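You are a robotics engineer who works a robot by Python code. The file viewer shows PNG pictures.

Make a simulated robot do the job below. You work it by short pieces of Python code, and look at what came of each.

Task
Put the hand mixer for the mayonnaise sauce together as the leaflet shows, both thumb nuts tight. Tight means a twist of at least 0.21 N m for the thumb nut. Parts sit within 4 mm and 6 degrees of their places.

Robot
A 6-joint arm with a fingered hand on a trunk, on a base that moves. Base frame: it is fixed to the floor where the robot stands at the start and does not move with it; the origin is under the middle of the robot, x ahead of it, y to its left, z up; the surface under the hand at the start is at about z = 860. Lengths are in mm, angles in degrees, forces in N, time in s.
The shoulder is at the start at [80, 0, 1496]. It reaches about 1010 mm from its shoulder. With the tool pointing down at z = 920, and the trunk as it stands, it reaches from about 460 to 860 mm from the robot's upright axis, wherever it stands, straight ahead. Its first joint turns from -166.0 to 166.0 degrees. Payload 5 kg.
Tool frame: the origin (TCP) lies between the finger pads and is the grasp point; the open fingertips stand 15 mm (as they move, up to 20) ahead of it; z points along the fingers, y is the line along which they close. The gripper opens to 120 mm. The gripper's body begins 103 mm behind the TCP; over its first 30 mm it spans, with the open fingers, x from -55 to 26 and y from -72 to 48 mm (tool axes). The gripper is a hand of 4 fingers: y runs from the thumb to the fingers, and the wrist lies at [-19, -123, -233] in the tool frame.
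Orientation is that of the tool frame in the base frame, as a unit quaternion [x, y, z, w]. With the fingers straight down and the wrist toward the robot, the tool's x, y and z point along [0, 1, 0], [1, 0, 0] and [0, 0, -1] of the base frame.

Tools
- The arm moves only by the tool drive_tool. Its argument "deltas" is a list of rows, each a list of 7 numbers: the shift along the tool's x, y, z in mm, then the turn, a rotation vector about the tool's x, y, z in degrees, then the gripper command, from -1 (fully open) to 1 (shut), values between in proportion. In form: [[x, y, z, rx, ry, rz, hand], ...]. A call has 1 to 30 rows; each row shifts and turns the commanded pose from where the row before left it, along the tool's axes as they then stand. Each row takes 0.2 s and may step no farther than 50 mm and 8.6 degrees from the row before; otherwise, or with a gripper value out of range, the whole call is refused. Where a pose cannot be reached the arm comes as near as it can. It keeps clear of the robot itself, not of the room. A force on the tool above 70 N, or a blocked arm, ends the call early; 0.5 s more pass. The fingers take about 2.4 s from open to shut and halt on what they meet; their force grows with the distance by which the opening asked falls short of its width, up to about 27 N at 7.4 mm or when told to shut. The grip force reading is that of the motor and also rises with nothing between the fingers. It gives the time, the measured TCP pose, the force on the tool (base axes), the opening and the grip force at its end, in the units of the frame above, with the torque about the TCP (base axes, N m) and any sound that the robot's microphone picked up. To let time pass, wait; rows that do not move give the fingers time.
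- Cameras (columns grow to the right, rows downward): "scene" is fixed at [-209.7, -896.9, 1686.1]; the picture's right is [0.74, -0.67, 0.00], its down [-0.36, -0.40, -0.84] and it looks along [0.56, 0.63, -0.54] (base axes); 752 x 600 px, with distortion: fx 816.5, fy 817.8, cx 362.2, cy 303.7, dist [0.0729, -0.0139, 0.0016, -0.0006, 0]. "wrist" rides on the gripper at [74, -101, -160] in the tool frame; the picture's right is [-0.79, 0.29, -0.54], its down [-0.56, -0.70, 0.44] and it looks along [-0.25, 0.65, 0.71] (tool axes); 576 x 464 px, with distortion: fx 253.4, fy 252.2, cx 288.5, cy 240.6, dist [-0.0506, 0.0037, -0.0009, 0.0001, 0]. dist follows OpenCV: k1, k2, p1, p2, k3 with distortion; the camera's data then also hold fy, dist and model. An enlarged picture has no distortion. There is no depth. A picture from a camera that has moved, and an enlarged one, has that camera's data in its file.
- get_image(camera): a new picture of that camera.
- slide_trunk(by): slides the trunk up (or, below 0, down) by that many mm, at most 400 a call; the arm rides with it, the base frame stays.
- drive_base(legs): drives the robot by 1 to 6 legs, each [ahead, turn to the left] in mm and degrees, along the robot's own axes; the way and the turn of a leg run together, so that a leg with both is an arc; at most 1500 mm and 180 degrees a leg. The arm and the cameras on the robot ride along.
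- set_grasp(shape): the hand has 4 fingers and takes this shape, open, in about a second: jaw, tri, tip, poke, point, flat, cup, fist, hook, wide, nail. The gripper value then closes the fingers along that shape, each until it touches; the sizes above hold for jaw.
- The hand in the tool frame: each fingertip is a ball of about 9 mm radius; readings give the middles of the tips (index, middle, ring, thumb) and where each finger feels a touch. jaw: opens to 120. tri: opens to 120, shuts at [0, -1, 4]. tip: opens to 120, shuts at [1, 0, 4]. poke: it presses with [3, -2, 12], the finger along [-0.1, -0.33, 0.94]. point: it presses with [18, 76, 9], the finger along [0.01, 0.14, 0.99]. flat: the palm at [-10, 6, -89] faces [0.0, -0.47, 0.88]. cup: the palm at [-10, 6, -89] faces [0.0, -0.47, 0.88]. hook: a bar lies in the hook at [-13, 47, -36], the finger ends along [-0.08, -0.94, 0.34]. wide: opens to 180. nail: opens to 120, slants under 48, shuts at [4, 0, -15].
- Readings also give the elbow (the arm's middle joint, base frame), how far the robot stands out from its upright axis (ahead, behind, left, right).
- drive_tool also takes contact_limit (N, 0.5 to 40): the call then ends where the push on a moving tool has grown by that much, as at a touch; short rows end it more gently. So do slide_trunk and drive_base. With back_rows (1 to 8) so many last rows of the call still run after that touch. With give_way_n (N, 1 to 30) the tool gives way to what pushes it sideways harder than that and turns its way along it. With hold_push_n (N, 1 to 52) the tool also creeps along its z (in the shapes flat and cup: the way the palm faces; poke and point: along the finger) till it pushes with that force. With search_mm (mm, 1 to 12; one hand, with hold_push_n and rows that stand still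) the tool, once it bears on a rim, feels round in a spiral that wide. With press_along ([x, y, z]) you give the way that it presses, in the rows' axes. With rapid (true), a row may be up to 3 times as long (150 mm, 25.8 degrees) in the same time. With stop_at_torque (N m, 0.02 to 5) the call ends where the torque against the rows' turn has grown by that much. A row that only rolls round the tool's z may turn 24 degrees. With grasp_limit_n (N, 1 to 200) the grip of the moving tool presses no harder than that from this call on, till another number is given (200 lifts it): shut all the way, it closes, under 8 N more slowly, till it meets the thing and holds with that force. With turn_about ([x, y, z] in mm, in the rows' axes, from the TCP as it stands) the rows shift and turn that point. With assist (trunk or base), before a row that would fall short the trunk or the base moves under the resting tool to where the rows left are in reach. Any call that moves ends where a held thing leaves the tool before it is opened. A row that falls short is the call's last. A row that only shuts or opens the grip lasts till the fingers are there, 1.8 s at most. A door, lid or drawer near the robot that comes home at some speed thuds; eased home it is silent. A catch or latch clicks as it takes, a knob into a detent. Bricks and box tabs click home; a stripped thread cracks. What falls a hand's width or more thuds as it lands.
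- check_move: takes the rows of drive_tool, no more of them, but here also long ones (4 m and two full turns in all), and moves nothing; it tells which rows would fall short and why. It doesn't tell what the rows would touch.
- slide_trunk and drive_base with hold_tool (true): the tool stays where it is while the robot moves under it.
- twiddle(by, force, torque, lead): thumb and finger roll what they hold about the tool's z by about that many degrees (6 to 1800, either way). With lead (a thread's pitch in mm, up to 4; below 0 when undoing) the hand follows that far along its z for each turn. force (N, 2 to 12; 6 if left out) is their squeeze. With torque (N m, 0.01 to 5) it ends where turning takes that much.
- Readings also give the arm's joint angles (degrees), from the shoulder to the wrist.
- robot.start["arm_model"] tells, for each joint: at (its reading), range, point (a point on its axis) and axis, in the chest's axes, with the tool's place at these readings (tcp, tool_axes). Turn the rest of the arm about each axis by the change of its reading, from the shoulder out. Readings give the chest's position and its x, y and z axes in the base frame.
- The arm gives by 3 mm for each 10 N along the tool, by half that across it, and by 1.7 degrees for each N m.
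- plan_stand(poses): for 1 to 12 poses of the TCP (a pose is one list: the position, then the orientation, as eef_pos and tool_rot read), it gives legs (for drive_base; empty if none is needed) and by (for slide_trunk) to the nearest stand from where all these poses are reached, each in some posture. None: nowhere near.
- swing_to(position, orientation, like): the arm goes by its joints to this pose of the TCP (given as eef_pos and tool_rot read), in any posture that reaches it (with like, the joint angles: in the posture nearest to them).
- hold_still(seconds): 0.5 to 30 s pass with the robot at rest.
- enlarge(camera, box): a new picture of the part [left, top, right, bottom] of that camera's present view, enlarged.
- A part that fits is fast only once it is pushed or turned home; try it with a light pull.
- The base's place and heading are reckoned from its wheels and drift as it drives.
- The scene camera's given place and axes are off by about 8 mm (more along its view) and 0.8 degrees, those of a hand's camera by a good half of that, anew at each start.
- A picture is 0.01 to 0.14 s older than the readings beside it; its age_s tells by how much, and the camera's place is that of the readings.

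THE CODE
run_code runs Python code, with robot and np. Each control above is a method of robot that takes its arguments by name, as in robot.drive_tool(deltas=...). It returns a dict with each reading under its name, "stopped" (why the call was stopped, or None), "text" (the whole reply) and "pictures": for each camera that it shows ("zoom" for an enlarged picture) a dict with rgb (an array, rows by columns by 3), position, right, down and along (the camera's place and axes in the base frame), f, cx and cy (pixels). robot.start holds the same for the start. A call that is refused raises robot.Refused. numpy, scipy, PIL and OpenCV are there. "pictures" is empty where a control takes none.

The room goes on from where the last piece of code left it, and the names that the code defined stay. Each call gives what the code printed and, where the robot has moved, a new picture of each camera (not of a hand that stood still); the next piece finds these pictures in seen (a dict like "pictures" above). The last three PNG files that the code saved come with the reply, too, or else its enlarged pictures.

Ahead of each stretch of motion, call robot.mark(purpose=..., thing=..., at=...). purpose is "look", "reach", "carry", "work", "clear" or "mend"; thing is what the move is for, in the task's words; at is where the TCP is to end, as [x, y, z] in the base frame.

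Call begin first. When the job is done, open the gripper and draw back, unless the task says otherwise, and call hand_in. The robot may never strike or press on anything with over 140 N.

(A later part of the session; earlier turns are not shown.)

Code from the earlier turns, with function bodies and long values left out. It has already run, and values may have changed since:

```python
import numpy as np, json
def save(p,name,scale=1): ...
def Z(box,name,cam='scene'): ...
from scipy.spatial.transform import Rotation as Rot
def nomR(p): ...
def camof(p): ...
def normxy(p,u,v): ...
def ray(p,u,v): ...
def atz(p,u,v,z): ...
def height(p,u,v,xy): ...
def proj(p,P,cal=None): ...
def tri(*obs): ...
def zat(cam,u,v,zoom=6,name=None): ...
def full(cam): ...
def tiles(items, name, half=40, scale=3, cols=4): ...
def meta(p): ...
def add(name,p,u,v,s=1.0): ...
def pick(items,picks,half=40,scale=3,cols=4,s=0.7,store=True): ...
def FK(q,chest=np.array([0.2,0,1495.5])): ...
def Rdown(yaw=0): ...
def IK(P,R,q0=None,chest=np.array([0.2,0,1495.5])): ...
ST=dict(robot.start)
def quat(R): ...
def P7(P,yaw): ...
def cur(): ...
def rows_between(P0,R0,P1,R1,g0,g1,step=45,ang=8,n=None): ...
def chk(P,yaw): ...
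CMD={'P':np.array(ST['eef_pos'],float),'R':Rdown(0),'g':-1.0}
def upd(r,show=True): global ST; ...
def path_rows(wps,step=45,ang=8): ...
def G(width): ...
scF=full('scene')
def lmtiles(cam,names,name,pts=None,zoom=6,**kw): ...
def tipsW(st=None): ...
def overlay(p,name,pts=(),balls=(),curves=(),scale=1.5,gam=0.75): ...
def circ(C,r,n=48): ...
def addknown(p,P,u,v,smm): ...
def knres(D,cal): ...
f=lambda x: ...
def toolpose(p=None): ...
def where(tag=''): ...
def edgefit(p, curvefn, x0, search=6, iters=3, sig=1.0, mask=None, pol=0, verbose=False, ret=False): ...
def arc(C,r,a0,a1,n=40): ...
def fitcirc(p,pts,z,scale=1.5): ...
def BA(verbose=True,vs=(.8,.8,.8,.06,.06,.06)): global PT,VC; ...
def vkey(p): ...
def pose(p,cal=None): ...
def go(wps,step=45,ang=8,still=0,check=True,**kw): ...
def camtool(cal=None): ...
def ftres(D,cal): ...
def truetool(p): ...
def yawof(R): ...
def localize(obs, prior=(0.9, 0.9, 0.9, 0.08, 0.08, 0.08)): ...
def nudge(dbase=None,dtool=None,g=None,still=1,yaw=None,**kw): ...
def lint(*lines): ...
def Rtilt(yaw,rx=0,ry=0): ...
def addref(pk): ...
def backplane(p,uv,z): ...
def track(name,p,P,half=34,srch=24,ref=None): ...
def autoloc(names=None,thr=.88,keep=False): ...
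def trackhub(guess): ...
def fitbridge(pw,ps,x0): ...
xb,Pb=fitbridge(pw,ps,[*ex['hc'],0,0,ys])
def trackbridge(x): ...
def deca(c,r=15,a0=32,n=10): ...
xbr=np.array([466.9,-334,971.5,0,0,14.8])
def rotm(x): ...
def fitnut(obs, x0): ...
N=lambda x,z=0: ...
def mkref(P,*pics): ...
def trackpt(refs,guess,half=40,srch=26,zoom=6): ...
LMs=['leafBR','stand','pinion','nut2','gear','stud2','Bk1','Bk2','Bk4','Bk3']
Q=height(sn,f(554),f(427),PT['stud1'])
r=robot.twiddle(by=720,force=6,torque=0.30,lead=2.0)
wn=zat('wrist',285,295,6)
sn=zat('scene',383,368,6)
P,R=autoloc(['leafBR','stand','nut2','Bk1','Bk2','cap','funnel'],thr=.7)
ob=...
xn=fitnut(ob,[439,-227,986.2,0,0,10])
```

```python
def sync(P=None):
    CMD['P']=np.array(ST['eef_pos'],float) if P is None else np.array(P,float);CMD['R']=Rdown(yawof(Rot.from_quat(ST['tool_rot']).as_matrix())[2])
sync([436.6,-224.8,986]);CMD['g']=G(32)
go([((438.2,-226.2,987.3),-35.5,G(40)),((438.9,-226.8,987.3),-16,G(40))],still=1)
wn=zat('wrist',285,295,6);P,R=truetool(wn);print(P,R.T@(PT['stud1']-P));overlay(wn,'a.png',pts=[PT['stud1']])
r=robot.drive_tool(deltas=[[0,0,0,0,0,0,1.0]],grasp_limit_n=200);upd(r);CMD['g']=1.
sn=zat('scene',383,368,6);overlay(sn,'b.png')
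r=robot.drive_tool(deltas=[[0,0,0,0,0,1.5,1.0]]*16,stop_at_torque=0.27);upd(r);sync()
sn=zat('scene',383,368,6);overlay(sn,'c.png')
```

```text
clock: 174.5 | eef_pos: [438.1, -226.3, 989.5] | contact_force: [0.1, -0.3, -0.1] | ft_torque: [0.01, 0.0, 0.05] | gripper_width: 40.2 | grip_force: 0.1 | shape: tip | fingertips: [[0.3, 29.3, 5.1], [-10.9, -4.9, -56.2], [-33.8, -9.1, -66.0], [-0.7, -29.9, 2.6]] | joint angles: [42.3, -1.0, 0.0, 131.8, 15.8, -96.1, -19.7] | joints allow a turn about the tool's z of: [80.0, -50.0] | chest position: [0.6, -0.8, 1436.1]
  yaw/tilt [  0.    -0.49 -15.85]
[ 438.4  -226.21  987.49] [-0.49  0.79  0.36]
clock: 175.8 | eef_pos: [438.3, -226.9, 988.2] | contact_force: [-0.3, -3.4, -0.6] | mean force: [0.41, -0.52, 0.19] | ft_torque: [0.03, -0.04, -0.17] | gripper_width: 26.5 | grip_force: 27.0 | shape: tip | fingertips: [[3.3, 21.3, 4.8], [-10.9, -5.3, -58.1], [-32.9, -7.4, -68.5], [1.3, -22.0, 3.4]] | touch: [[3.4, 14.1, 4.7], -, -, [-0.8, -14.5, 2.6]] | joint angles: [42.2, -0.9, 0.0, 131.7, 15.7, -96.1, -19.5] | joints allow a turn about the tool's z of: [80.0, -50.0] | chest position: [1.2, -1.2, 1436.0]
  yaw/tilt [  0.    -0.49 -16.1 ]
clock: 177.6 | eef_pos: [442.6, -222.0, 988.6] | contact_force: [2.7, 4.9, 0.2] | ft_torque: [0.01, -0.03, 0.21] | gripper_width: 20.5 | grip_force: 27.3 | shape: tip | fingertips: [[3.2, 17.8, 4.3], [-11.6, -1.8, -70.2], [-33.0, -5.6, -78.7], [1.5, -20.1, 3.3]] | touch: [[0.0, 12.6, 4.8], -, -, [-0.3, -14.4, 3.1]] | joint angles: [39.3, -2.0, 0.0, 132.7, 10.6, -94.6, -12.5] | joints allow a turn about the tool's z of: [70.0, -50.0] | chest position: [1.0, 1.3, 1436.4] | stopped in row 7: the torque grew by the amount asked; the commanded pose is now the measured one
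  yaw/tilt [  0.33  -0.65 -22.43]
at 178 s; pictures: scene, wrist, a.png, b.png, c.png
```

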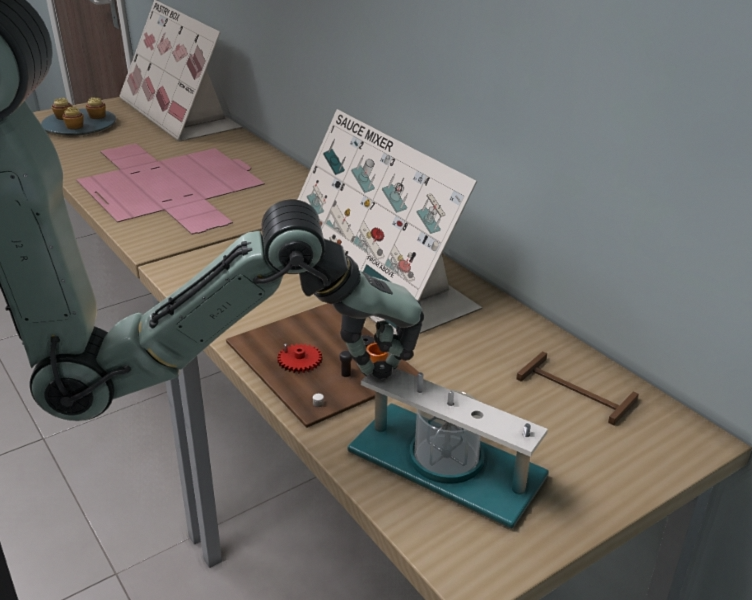

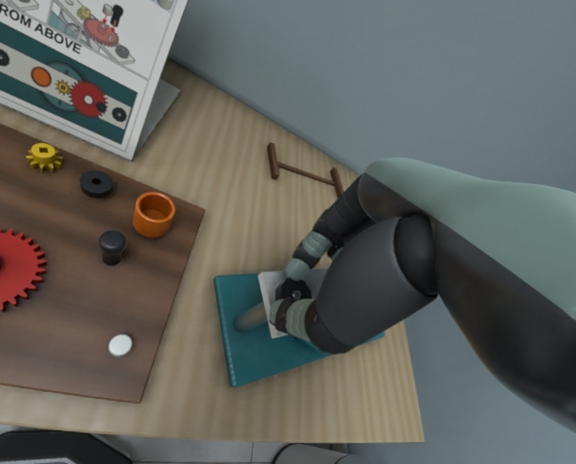

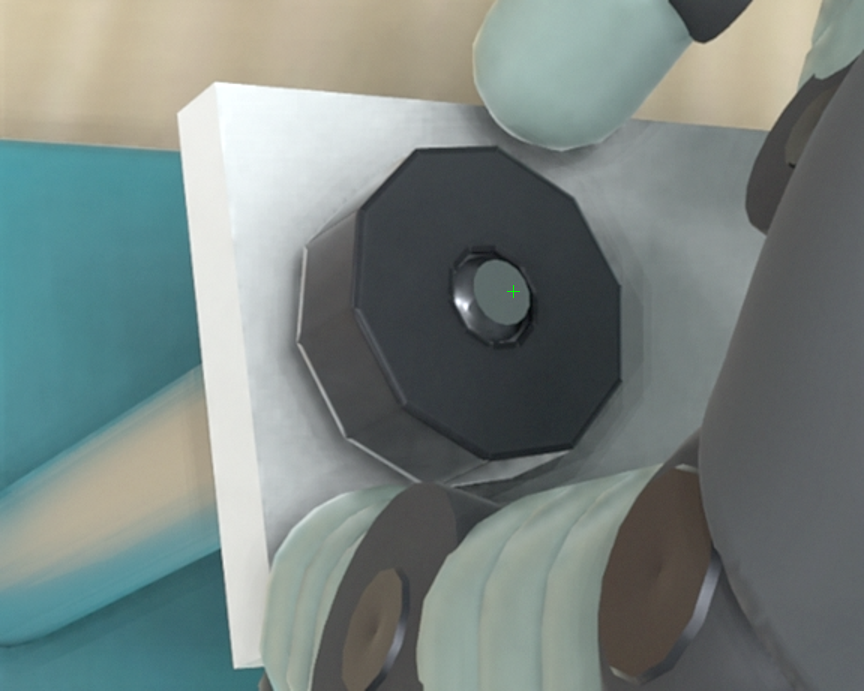

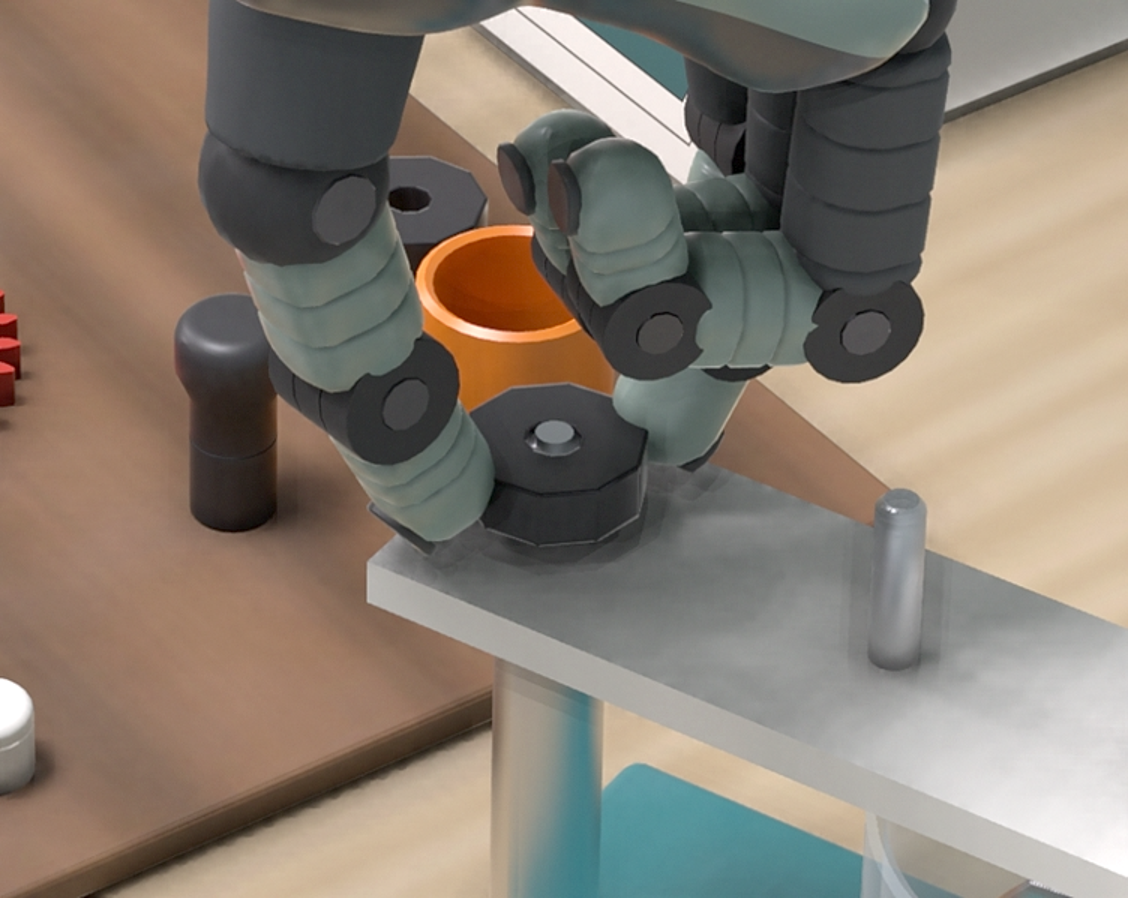

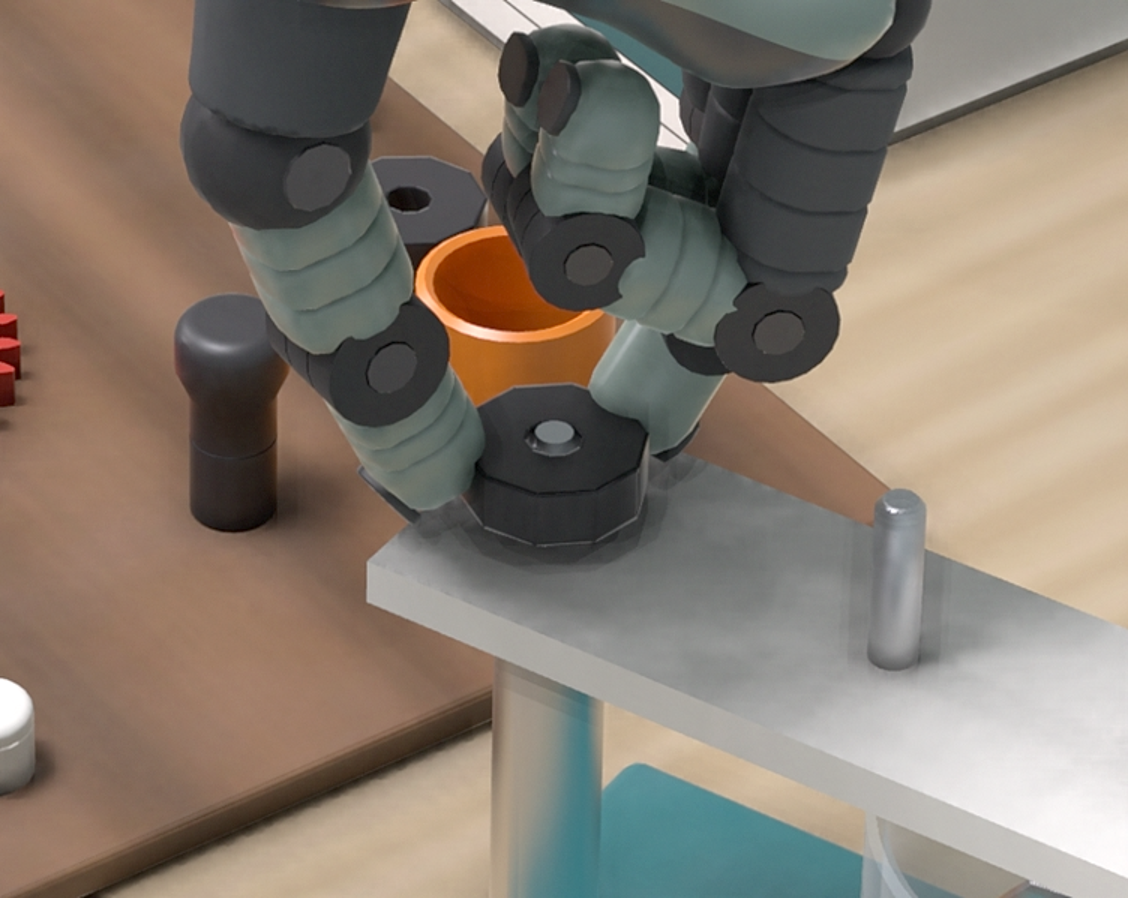

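```python
def twist(r,c):
    d=(np.array(r['eef_pos'])-c)/1000;F=r['contact_force'];return round(r['ft_torque'][2]+d[0]*F[1]-d[1]*F[0],3)
for i in range(3):
    r=robot.hold_still(seconds=0.5);upd(r,False);print(r['eef_pos'],r['contact_force'],r.get('mean force'),r['ft_torque'],r['gripper_width'],r['fingertips'][0],r['fingertips'][3],twist(r,PT['stud1']))
```

```text
[442.5, -221.9, 988.6] [2.7, 5.7, -0.4] [2.71, 5.31, 0.41] [0.0, -0.04, 0.22] 20.5 [3.2, 17.8, 4.3] [1.5, -20.1, 3.3] 0.226
[442.5, -221.9, 988.6] [2.6, 5.8, 0.1] [2.62, 5.43, 0.22] [0.03, -0.09, 0.23] 20.5 [3.2, 17.8, 4.3] [1.5, -20.1, 3.3] 0.237
[442.6, -221.9, 988.6] [3.1, 4.8, -0.2] [2.81, 5.02, -0.52] [-0.01, 0.0, 0.22] 20.5 [3.2, 17.8, 4.3] [1.6, -19.7, 3.0] 0.222
at 179 s; pictures: scene, wrist
```

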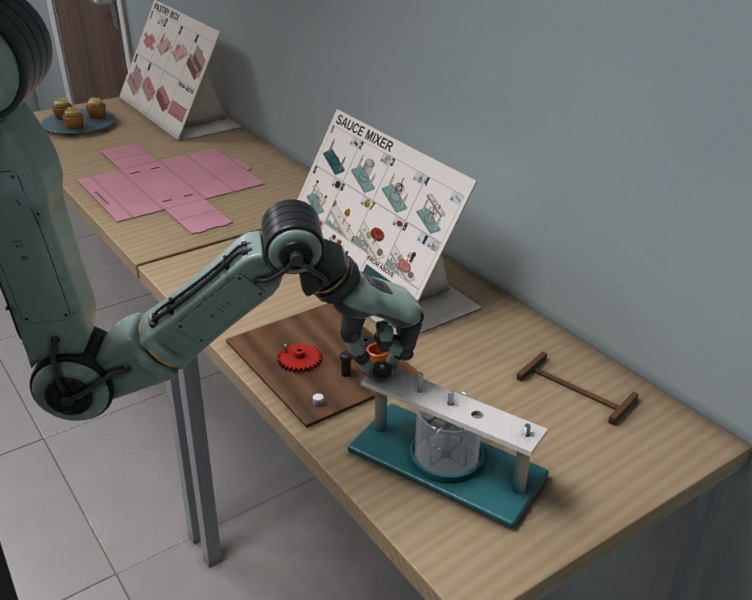

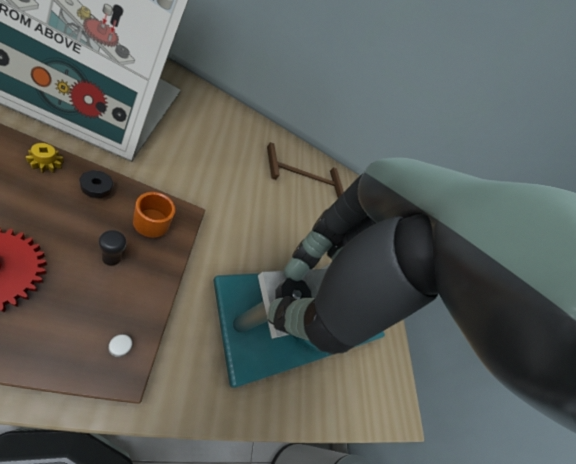

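```python
def nutangle(c,z,a0):
    s_=zat('scene',*proj(scF,np.array([c[0],c[1],z])),6)
    def cv(x):
        V=deca([c[0]+x[1],c[1]+x[2],z],14.9,x[0]);out=[]
        for i in range(10):
            m=(V[i]+V[(i+1)%10])/2-[c[0],c[1],z];az=np.degrees(np.arctan2(m[1],m[0]))
            if -150<az<-80: out.append(np.linspace(V[i],V[(i+1)%10],12)[1:-1]-[0,0,9.9])
            if 20<az<100: out.append(np.linspace(V[i],V[(i+1)%10],12)[1:-1])
        return out
    return s_
for i in range(4):
    Pq,Rq=cur();ab=Rq.T@(PT['stud1']-Pq);ab[2]=0
    r=robot.drive_tool(deltas=[[0,0,0,0,0,1.2,1.0],[0,0,0,0,0,0,1.0],[0,0,0,0,0,0,1.0]],turn_about=[float(v) for v in ab]);upd(r,False)
    t=twist(r,PT['stud1']);print(r['eef_pos'],yawof(cur()[1])[2].round(1),r['contact_force'],r['ft_torque'],r['gripper_width'],r['fingertips'][0],r['fingertips'][3],t,r['stopped'])
    if t>0.29 or t<0.17: break
sn=zat('scene',383,368,6);overlay(sn,'c.png')
```

```text
[442.9, -221.7, 988.5] -23.8 [0.8, 5.0, 0.1] [0.03, -0.03, 0.27] 20.4 [3.2, 17.8, 4.3] [2.1, -20.2, 2.8] 0.285 None
[443.0, -221.7, 988.7] -25.1 [2.3, 6.2, 0.3] [0.02, -0.03, 0.26] 20.4 [3.2, 17.8, 4.3] [2.1, -20.2, 2.8] 0.273 None
[442.9, -221.7, 988.7] -26.1 [3.7, 5.9, 0.5] [-0.02, -0.03, 0.3] 20.4 [3.2, 17.8, 4.3] [2.1, -20.2, 2.8] 0.304 None
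at 181 s; pictures: scene, wrist, c.png
```

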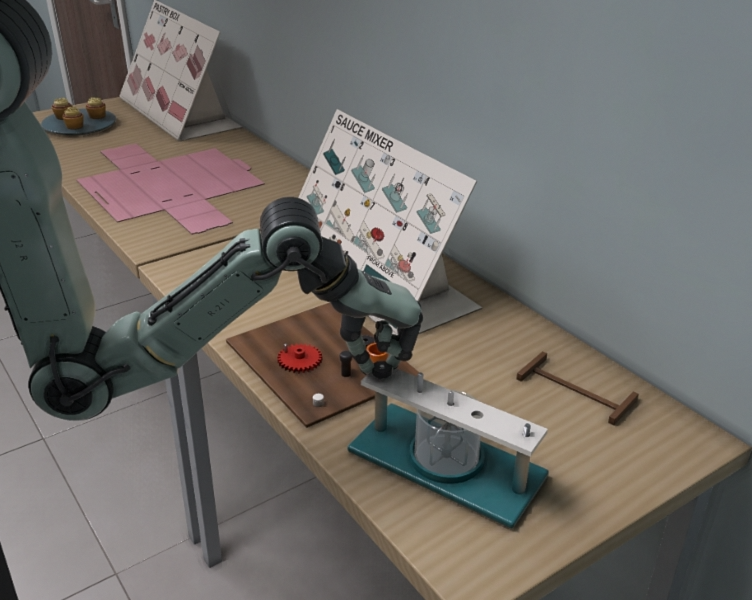

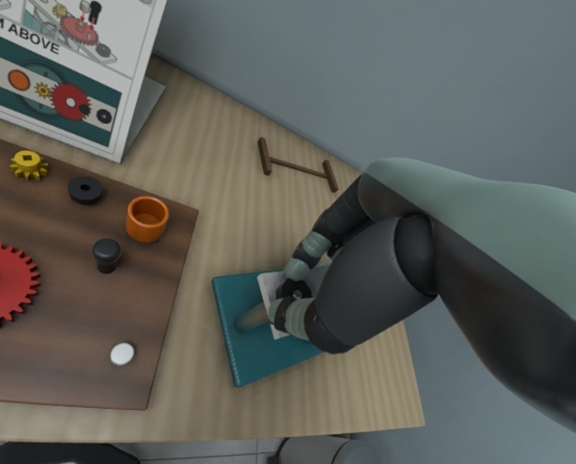

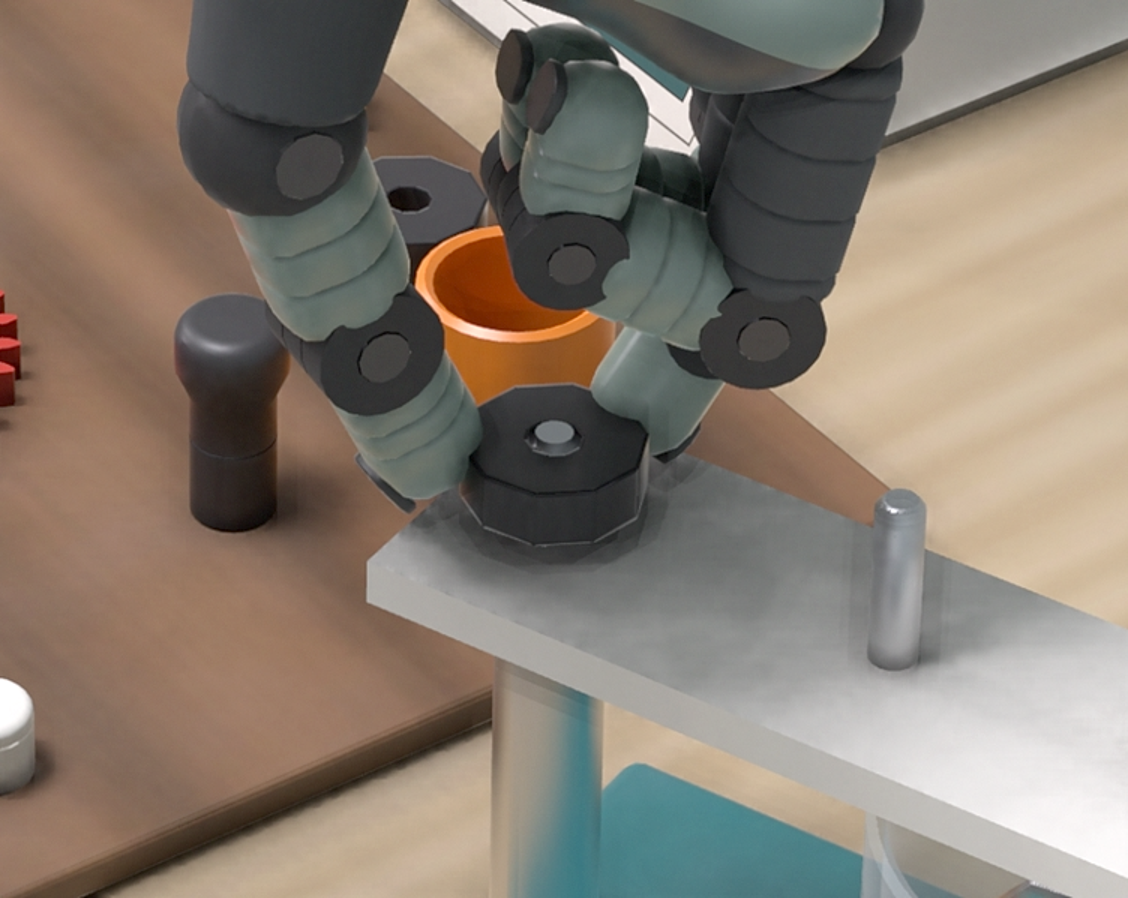

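```python
sync()
robot.mark(purpose='clear',thing='thumb nut',at=[443,-220,1015])
r=robot.drive_tool(deltas=[[0,0,0,0,0,0,G(42)]]);upd(r);sync();CMD['g']=G(42)
robot.mark(purpose='reach',thing='thumb nut',at=[564.4,-55,884])
n2=PT['nut2']
go([((444,-220,1012),-24,G(44),24),((490,-160,1005),-8,G(44),36),((552,-72,950),10,G(44),36),((n2[0],n2[1],920),14,G(44),20),((n2[0],n2[1],902),14,G(44),18)],still=1)
iw=lmtiles('wrist',['leafBL','leafBR','pinion','nut2','gear','crank','Bk1','Bk2','stud1','funnel'],'a.png',half=60,scale=2,cols=4)
wn=zat('wrist',270,305,6);overlay(wn,'b.png',pts=[n2])
```

```text
clock: 184.1 | eef_pos: [441.7, -221.5, 987.3] | contact_force: [0.7, -0.5, -0.2] | mean force: [0.03, 0.41, 0.13] | ft_torque: [-0.01, 0.01, -0.01] | gripper_width: 45.8 | grip_force: 0.0 | shape: tip | fingertips: [[0.7, 30.5, 4.4], [-11.1, -5.2, -56.6], [-33.0, -8.1, -65.9], [1.2, -32.6, 3.3]] | joint angles: [38.3, -2.3, 0.0, 133.0, 8.7, -94.1, -9.6] | joints allow a turn about the tool's z of: [60.0, -60.0] | chest position: [-0.3, -0.1, 1436.0]
  yaw/tilt [  0.65  -0.65 -25.  ]
clock: 186.9 | eef_pos: [569.7, -61.4, 903.7] | contact_force: [-1.1, -0.3, -0.3] | ft_torque: [0.01, -0.01, -0.02] | gripper_width: 43.7 | grip_force: 0.0 | shape: tip | fingertips: [[1.4, 30.5, 4.3], [-11.1, -5.2, -56.6], [-33.0, -8.1, -65.9], [-0.6, -31.2, 3.8]] | joint angles: [16.0, 3.3, 0.0, 111.0, 16.9, -81.0, -25.6] | joints allow a turn about the tool's z of: [110.0, -80.0] | chest position: [-0.3, -0.1, 1436.0]
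  yaw/tilt [ 0.16 -0.16 12.09]
outside leafBL
outside Bk1
outside Bk2
outside stud1
at 187 s; pictures: scene, wrist, a.png, b.png
```

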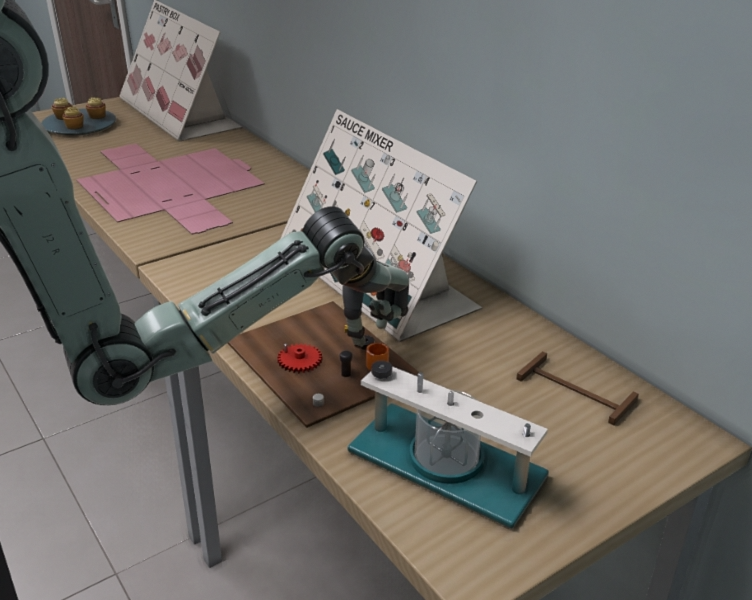

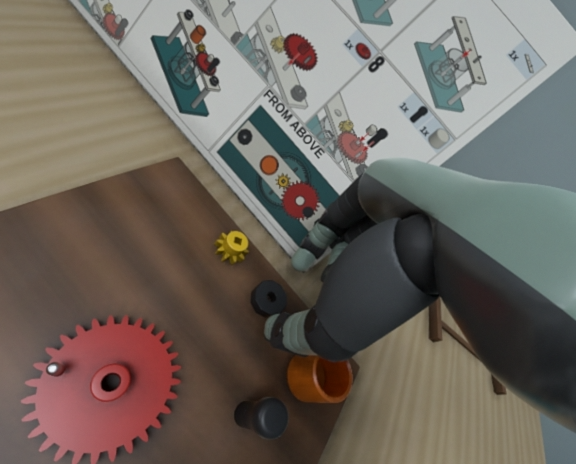

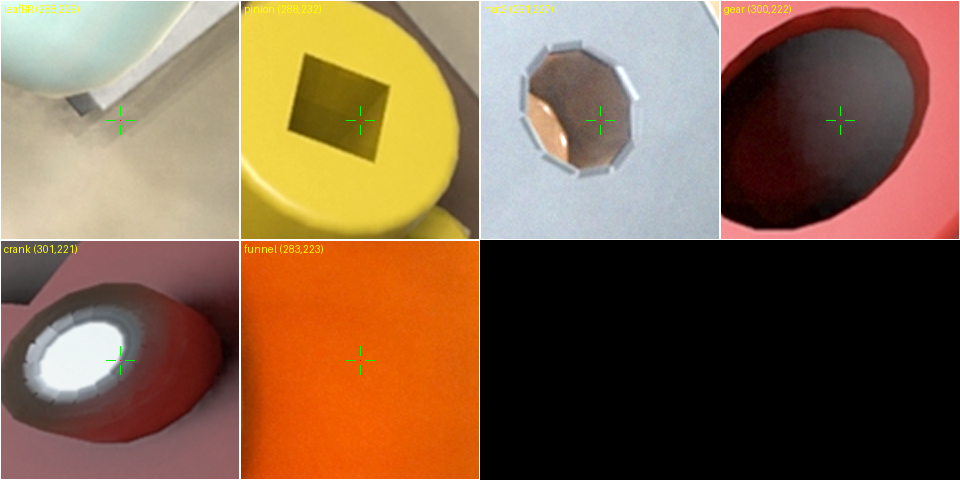

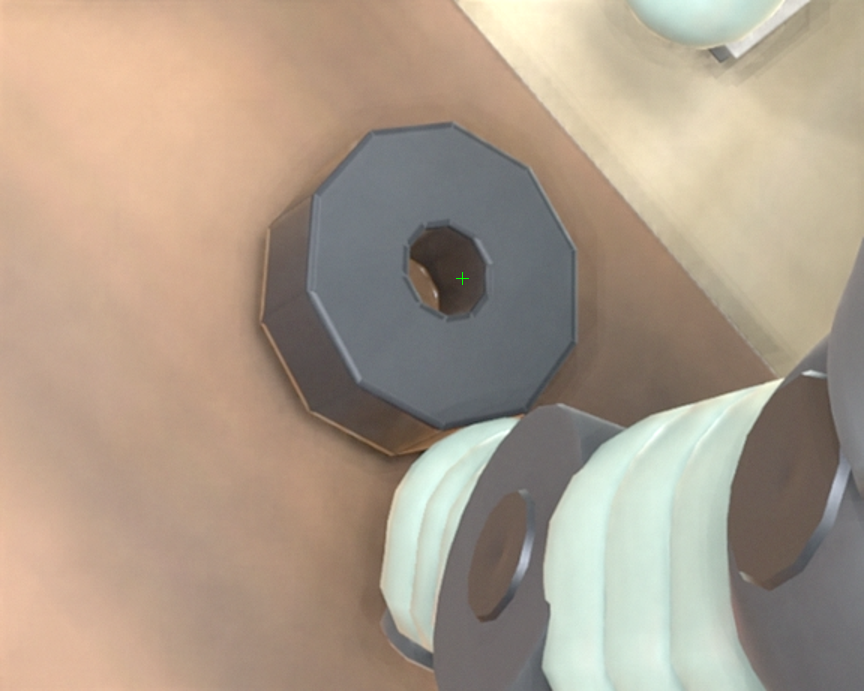

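```python
wg=zat('wrist',100,388,3);wp=zat('wrist',235,245,6)
pk=pick(iw,dict(leafBR=(103,110),pinion=(339,108),nut2=(579,110),crank=(82,357)),half=60,scale=2,cols=4);addref(pk)
xg=edgefit(wg,lambda x:[circ([x[0],x[1],PT['gear'][2]],x[2],60)],[*PT['gear'][:2],4.6],search=10,verbose=True)
g_uv=proj(wg,np.array([xg[0],xg[1],PT['gear'][2]]));add('gear',wg,*g_uv,0.7);addref({'gear':(wg,*g_uv)})
BA(False);print({k:PT[k] for k in('nut2','gear','crank','pinion','leafBR')})
P,R=truetool(wn);print(P,yawof(R),'nut in tool',R.T@(PT['nut2']-P))
overlay(wg,'a.png',pts=[PT['gear'],PT['crank']]);overlay(wp,'c.png',pts=[PT['pinion']])
overlay(wn,'b.png',pts=list(deca(PT['nut2'],14.9,31.6)))
```

```text
fit [458.06  -8.08   4.51] inl 1.0 n 60
scene [ 4.97  0.82 14.15 -0.2   0.11 -0.21] [1.42 1.37 1.36 0.05 0.05 0.05]
wrist [-3.19  3.51  3.37 -0.07 -0.27  0.1 ] [0.39 0.4  0.65 0.06 0.06 0.05]
(326.4, -173.0, 1170.8) [ 0.07 -0.18  0.95  0.03  0.    0.01]
(355.9, 120.2, 1063.4) [ 0.77  0.34 -0.85  0.    0.02 -0.01]
(366.2, -263.4, 1245.9) [ 0.36 -0.34 -0.23  0.02  0.02 -0.08]
(371.6, -261.5, 1102.0) [ 0.27  0.47 -0.32 -0.05 -0.    0.04]
(371.9, -266.4, 1144.4) [-0.11 -0.02 -0.45 -0.   -0.04  0.01]
(408.5, 238.9, 1172.1) [-0.65 -0.97  0.77  0.02  0.   -0.06]
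(412.6, 238.7, 1127.6) [-0.31  0.18 -0.3  -0.02 -0.01  0.04]
(446.4, 457.3, 1179.1) [-0.07 -0.26  0.03  0.01 -0.01 -0.02]
(455.5, -9.8, 1063.7) [ 1.09  0.55  0.2  -0.03  0.04  0.01]
(576.0, 304.4, 1317.3) [-0.84 -0.06  0.45  0.02  0.01  0.04]
(638.7, -294.4, 1170.7) [-0.58 -0.   -0.31  0.02 -0.04  0.01]
{'nut2': array([564.39, -54.66, 882.89]), 'gear': array([458.39,  -9.35, 887.99]), 'crank': array([448.17,  14.41, 892.12]), 'pinion': array([580.4 ,  -3.28, 885.98]), 'leafBR': array([623.83, -73.51, 865.26])}
[569.79 -60.78 903.55] [ 0.32 -0.27 12.  ] nut in tool [ 7.   -4.11 20.67]
at 187 s; pictures: a.png, c.png, b.png
```

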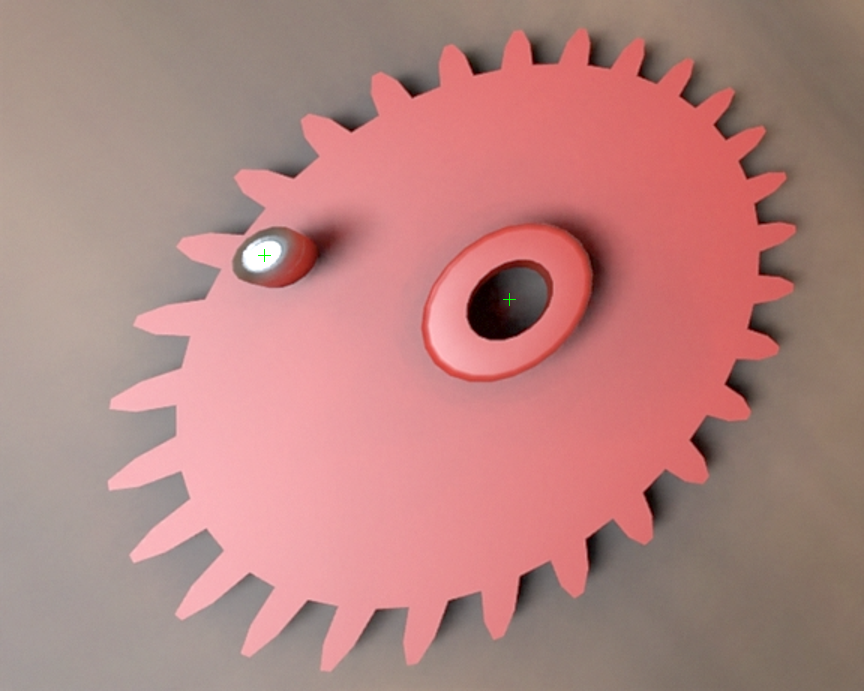

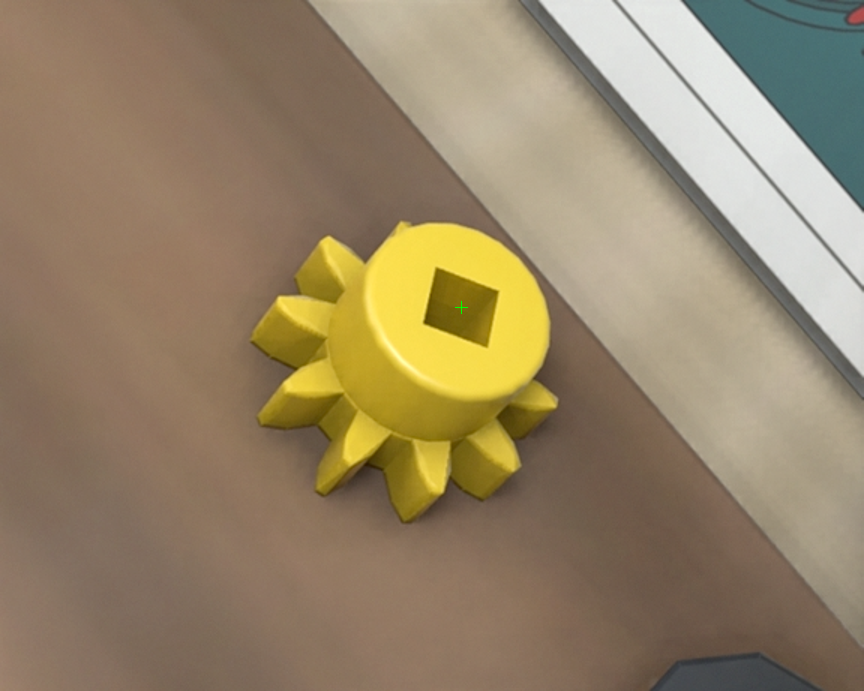

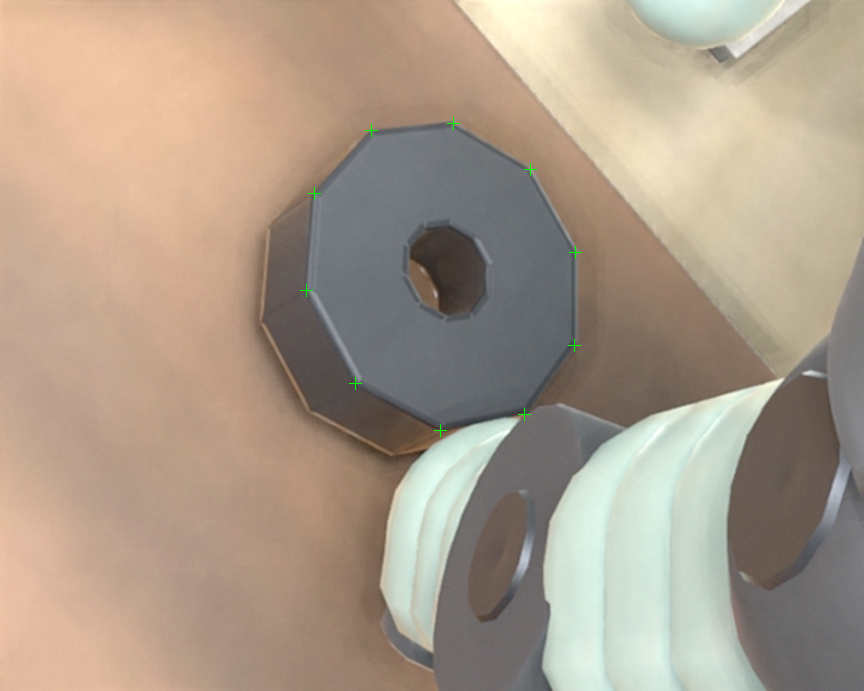

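```python
GW=wg;PW=wp
CMD['P']=P.copy();CMD['R']=Rtilt(12.05,0.2,-0.2)
n2=PT['nut2'];Rn=Rdown(13.6);tg=n2-Rn@[0.4,-0.3,0]
go([((tg[0],tg[1],897),13.6,G(42)),((tg[0],tg[1],884),13.6,G(40))],still=1)
P,R=autoloc(['leafBR','pinion','nut2','gear','crank'],thr=.8);nt=R.T@(PT['nut2']-P);print('nut in tool',nt)
if abs(nt[0]-.3)<1.5 and abs(nt[2]-1)<1.5:
    r=robot.drive_tool(deltas=[[0,0,0,0,0,0,1.0]],grasp_limit_n=7);upd(r);CMD['g']=1.0
wn=zat('wrist',285,292,6);overlay(wn,'b.png')
```

```text
clock: 188.0 | eef_pos: [564.5, -55.4, 885.9] | contact_force: [0.5, -0.7, 0.0] | ft_torque: [0.01, 0.03, -0.03] | gripper_width: 39.9 | grip_force: 0.0 | shape: tip | fingertips: [[-0.3, 29.3, 4.8], [-11.1, -4.9, -55.0], [-32.5, -8.5, -65.2], [-0.4, -29.4, 3.0]] | joint angles: [15.8, 1.9, 0.0, 109.4, 17.8, -78.3, -27.7] | joints allow a turn about the tool's z of: [110.0, -80.0] | chest position: [-0.4, -0.0, 1436.0]
  yaw/tilt [ 0.16 -0.16 13.49]
[('pinion', 1.0), ('nut2', 0.88), ('gear', 0.97), ('crank', 1.0)]
loc [ 0.32 -0.56 -0.05  0.01 -0.05 -0.07] res [-0.5  1.   0.3 -0.1  9.2 -5.4 -3.2  1.5]
TRUE [564.54 -55.33 884.27] [ 0.27 -0.32 13.5 ] minus cmd [-0.24 -0.35  0.27]
nut in tool [0.68 0.01 1.38]
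clock: 189.5 | eef_pos: [564.5, -55.4, 885.7] | contact_force: [-0.7, -0.1, 0.3] | mean force: [-0.19, -0.01, 0.25] | ft_torque: [0.01, -0.03, 0.02] | gripper_width: 27.8 | grip_force: 6.9 | shape: tip | fingertips: [[0.9, 20.4, 4.0], [-10.0, -4.3, -61.1], [-33.6, -8.0, -70.7], [-0.4, -24.0, 2.9]] | touch: [[0.9, 14.0, 5.3], -, -, [-0.2, -15.8, 2.1]] | joint angles: [15.8, 1.9, 0.0, 109.4, 17.8, -78.3, -27.7] | joints allow a turn about the tool's z of: [110.0, -80.0] | chest position: [-0.3, -0.0, 1436.0]
  yaw/tilt [ 0.16 -0.16 13.4 ]
at 189 s; pictures: scene, wrist, b.png
```

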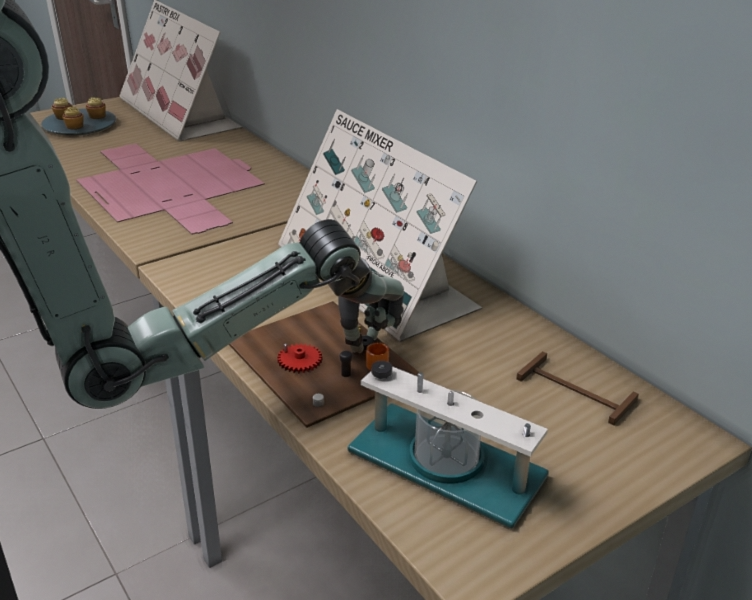

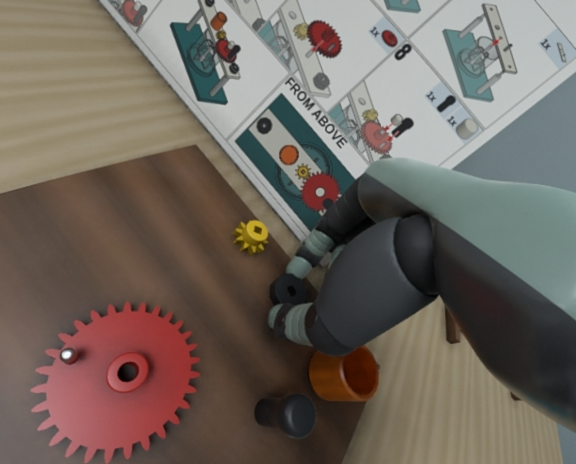

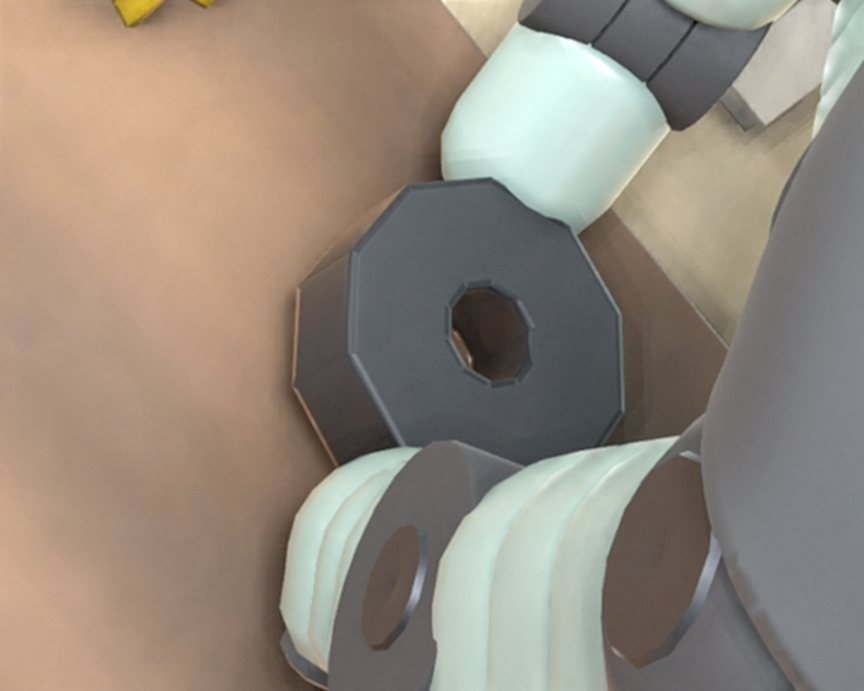

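```python
robot.mark(purpose='carry',thing='thumb nut',at=[493.7,-440,992])
p0=CMD['P'].copy();s2=PT['stud2']
go([(p0+[0,0,16],None,None,8),(p0+[2,-4,62],13,None,24),((560,-150,1000),12,None,38),((535,-380,1020),10,None,40),((496,-436,1018),10,None,24),((493,-439,1007),10,None,6)],still=1)
iw=lmtiles('wrist',['leafBR','stand','pinion','gear','stud1','Bk1','Bk2','Bk3','Bk4','Bhf','shaft'],'a.png',half=50,scale=2,cols=5)
wn=zat('wrist',285,295,6);overlay(wn,'b.png',pts=[s2])
sn=zat('scene',528,420,6);overlay(sn,'c.png',pts=[s2])
```

```text
clock: 193.6 | eef_pos: [494.2, -440.9, 1008.0] | contact_force: [-0.1, -0.1, -0.3] | ft_torque: [0.0, 0.02, -0.01] | gripper_width: 27.7 | grip_force: 7.2 | shape: tip | fingertips: [[0.9, 20.4, 4.0], [-10.7, -3.4, -68.7], [-32.9, -5.0, -78.9], [-0.4, -24.0, 2.9]] | touch: [[1.4, 13.7, 4.9], -, -, [-0.2, -16.4, 3.0]] | joint angles: [58.5, 31.9, 0.0, 86.8, 35.2, -100.9, -56.5] | joints allow a turn about the tool's z of: [140.0, -40.0] | chest position: [-0.9, -1.1, 1436.0]
  yaw/tilt [ 0.   -0.32 10.39]
outside gear
outside stud1
outside Bk1
outside Bk2
at 194 s; pictures: scene, wrist, a.png, b.png, c.png
```

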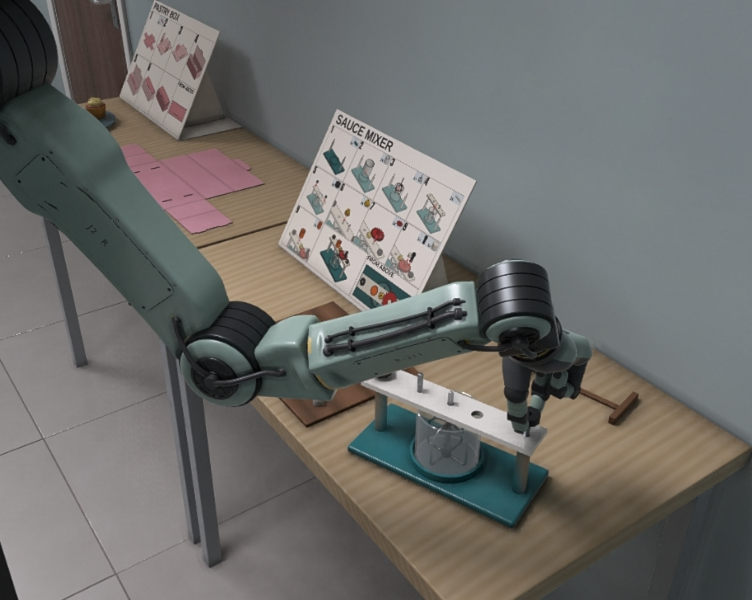

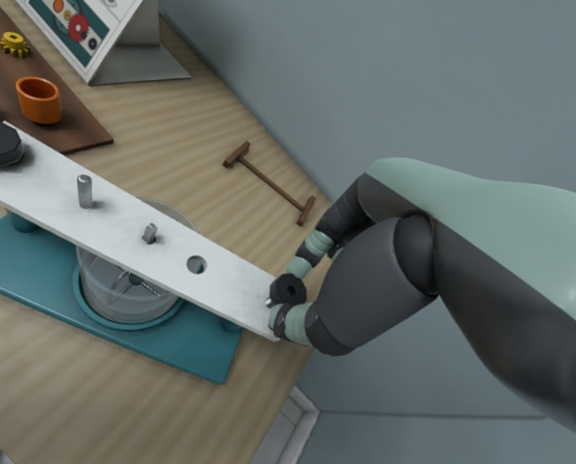

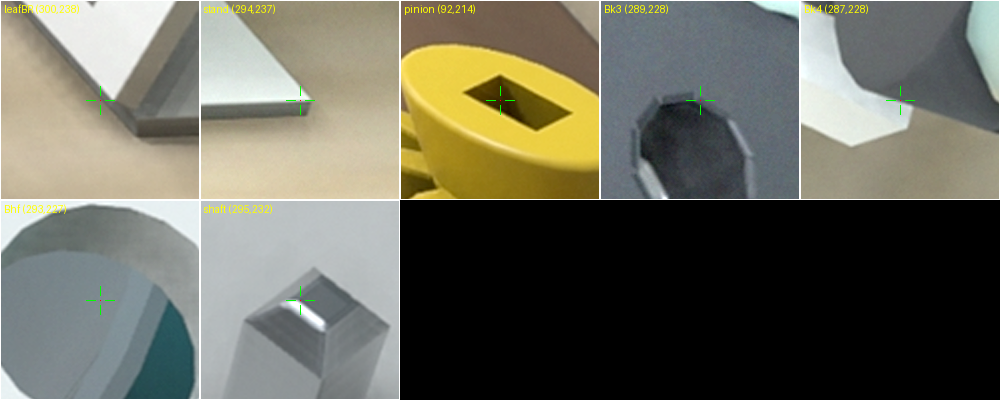

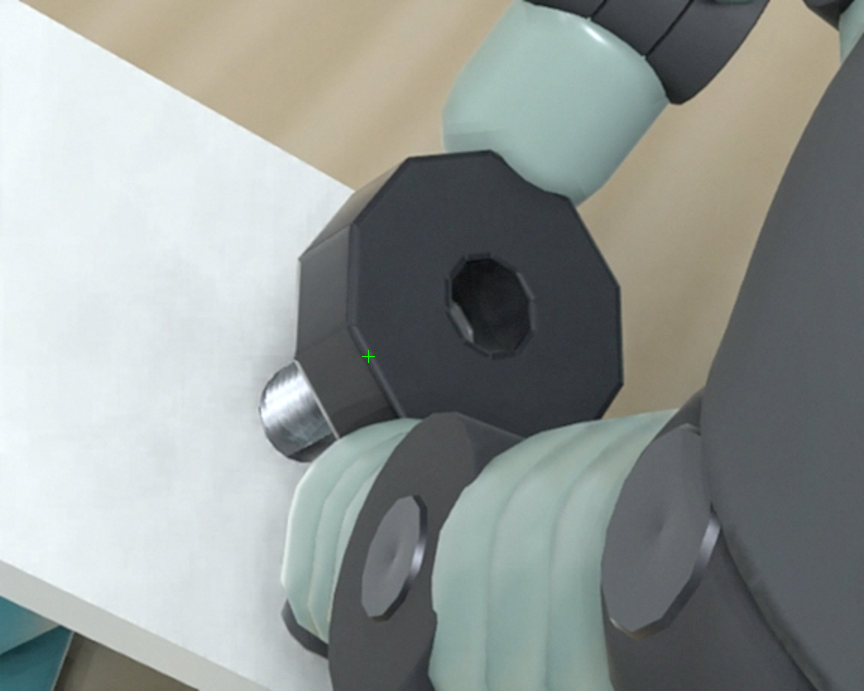

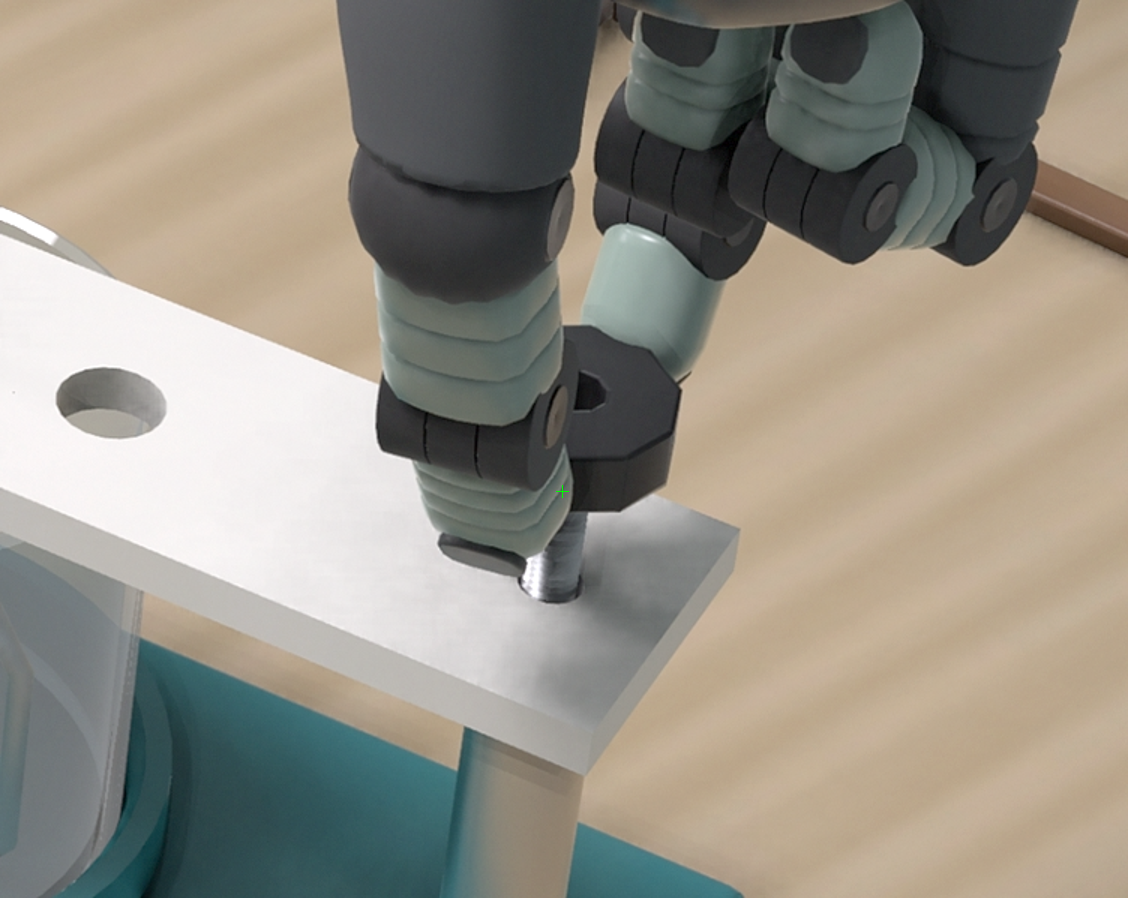

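```python
ex=dict(hf2=PT['Bhf'],axle2=Pb(xbr,'axle'),shaft2=PT['shaft'])
iw2=lmtiles('wrist',['hf2','axle2','shaft2'],'a.png',ex,half=80,scale=2,cols=3)
is2=lmtiles('scene',['hf2','axle2','shaft2','stud1','Bk3','Bk4'],'b.png',ex,half=50,scale=3,cols=3)
```

```text
at 194 s; pictures: a.png, b.png
```

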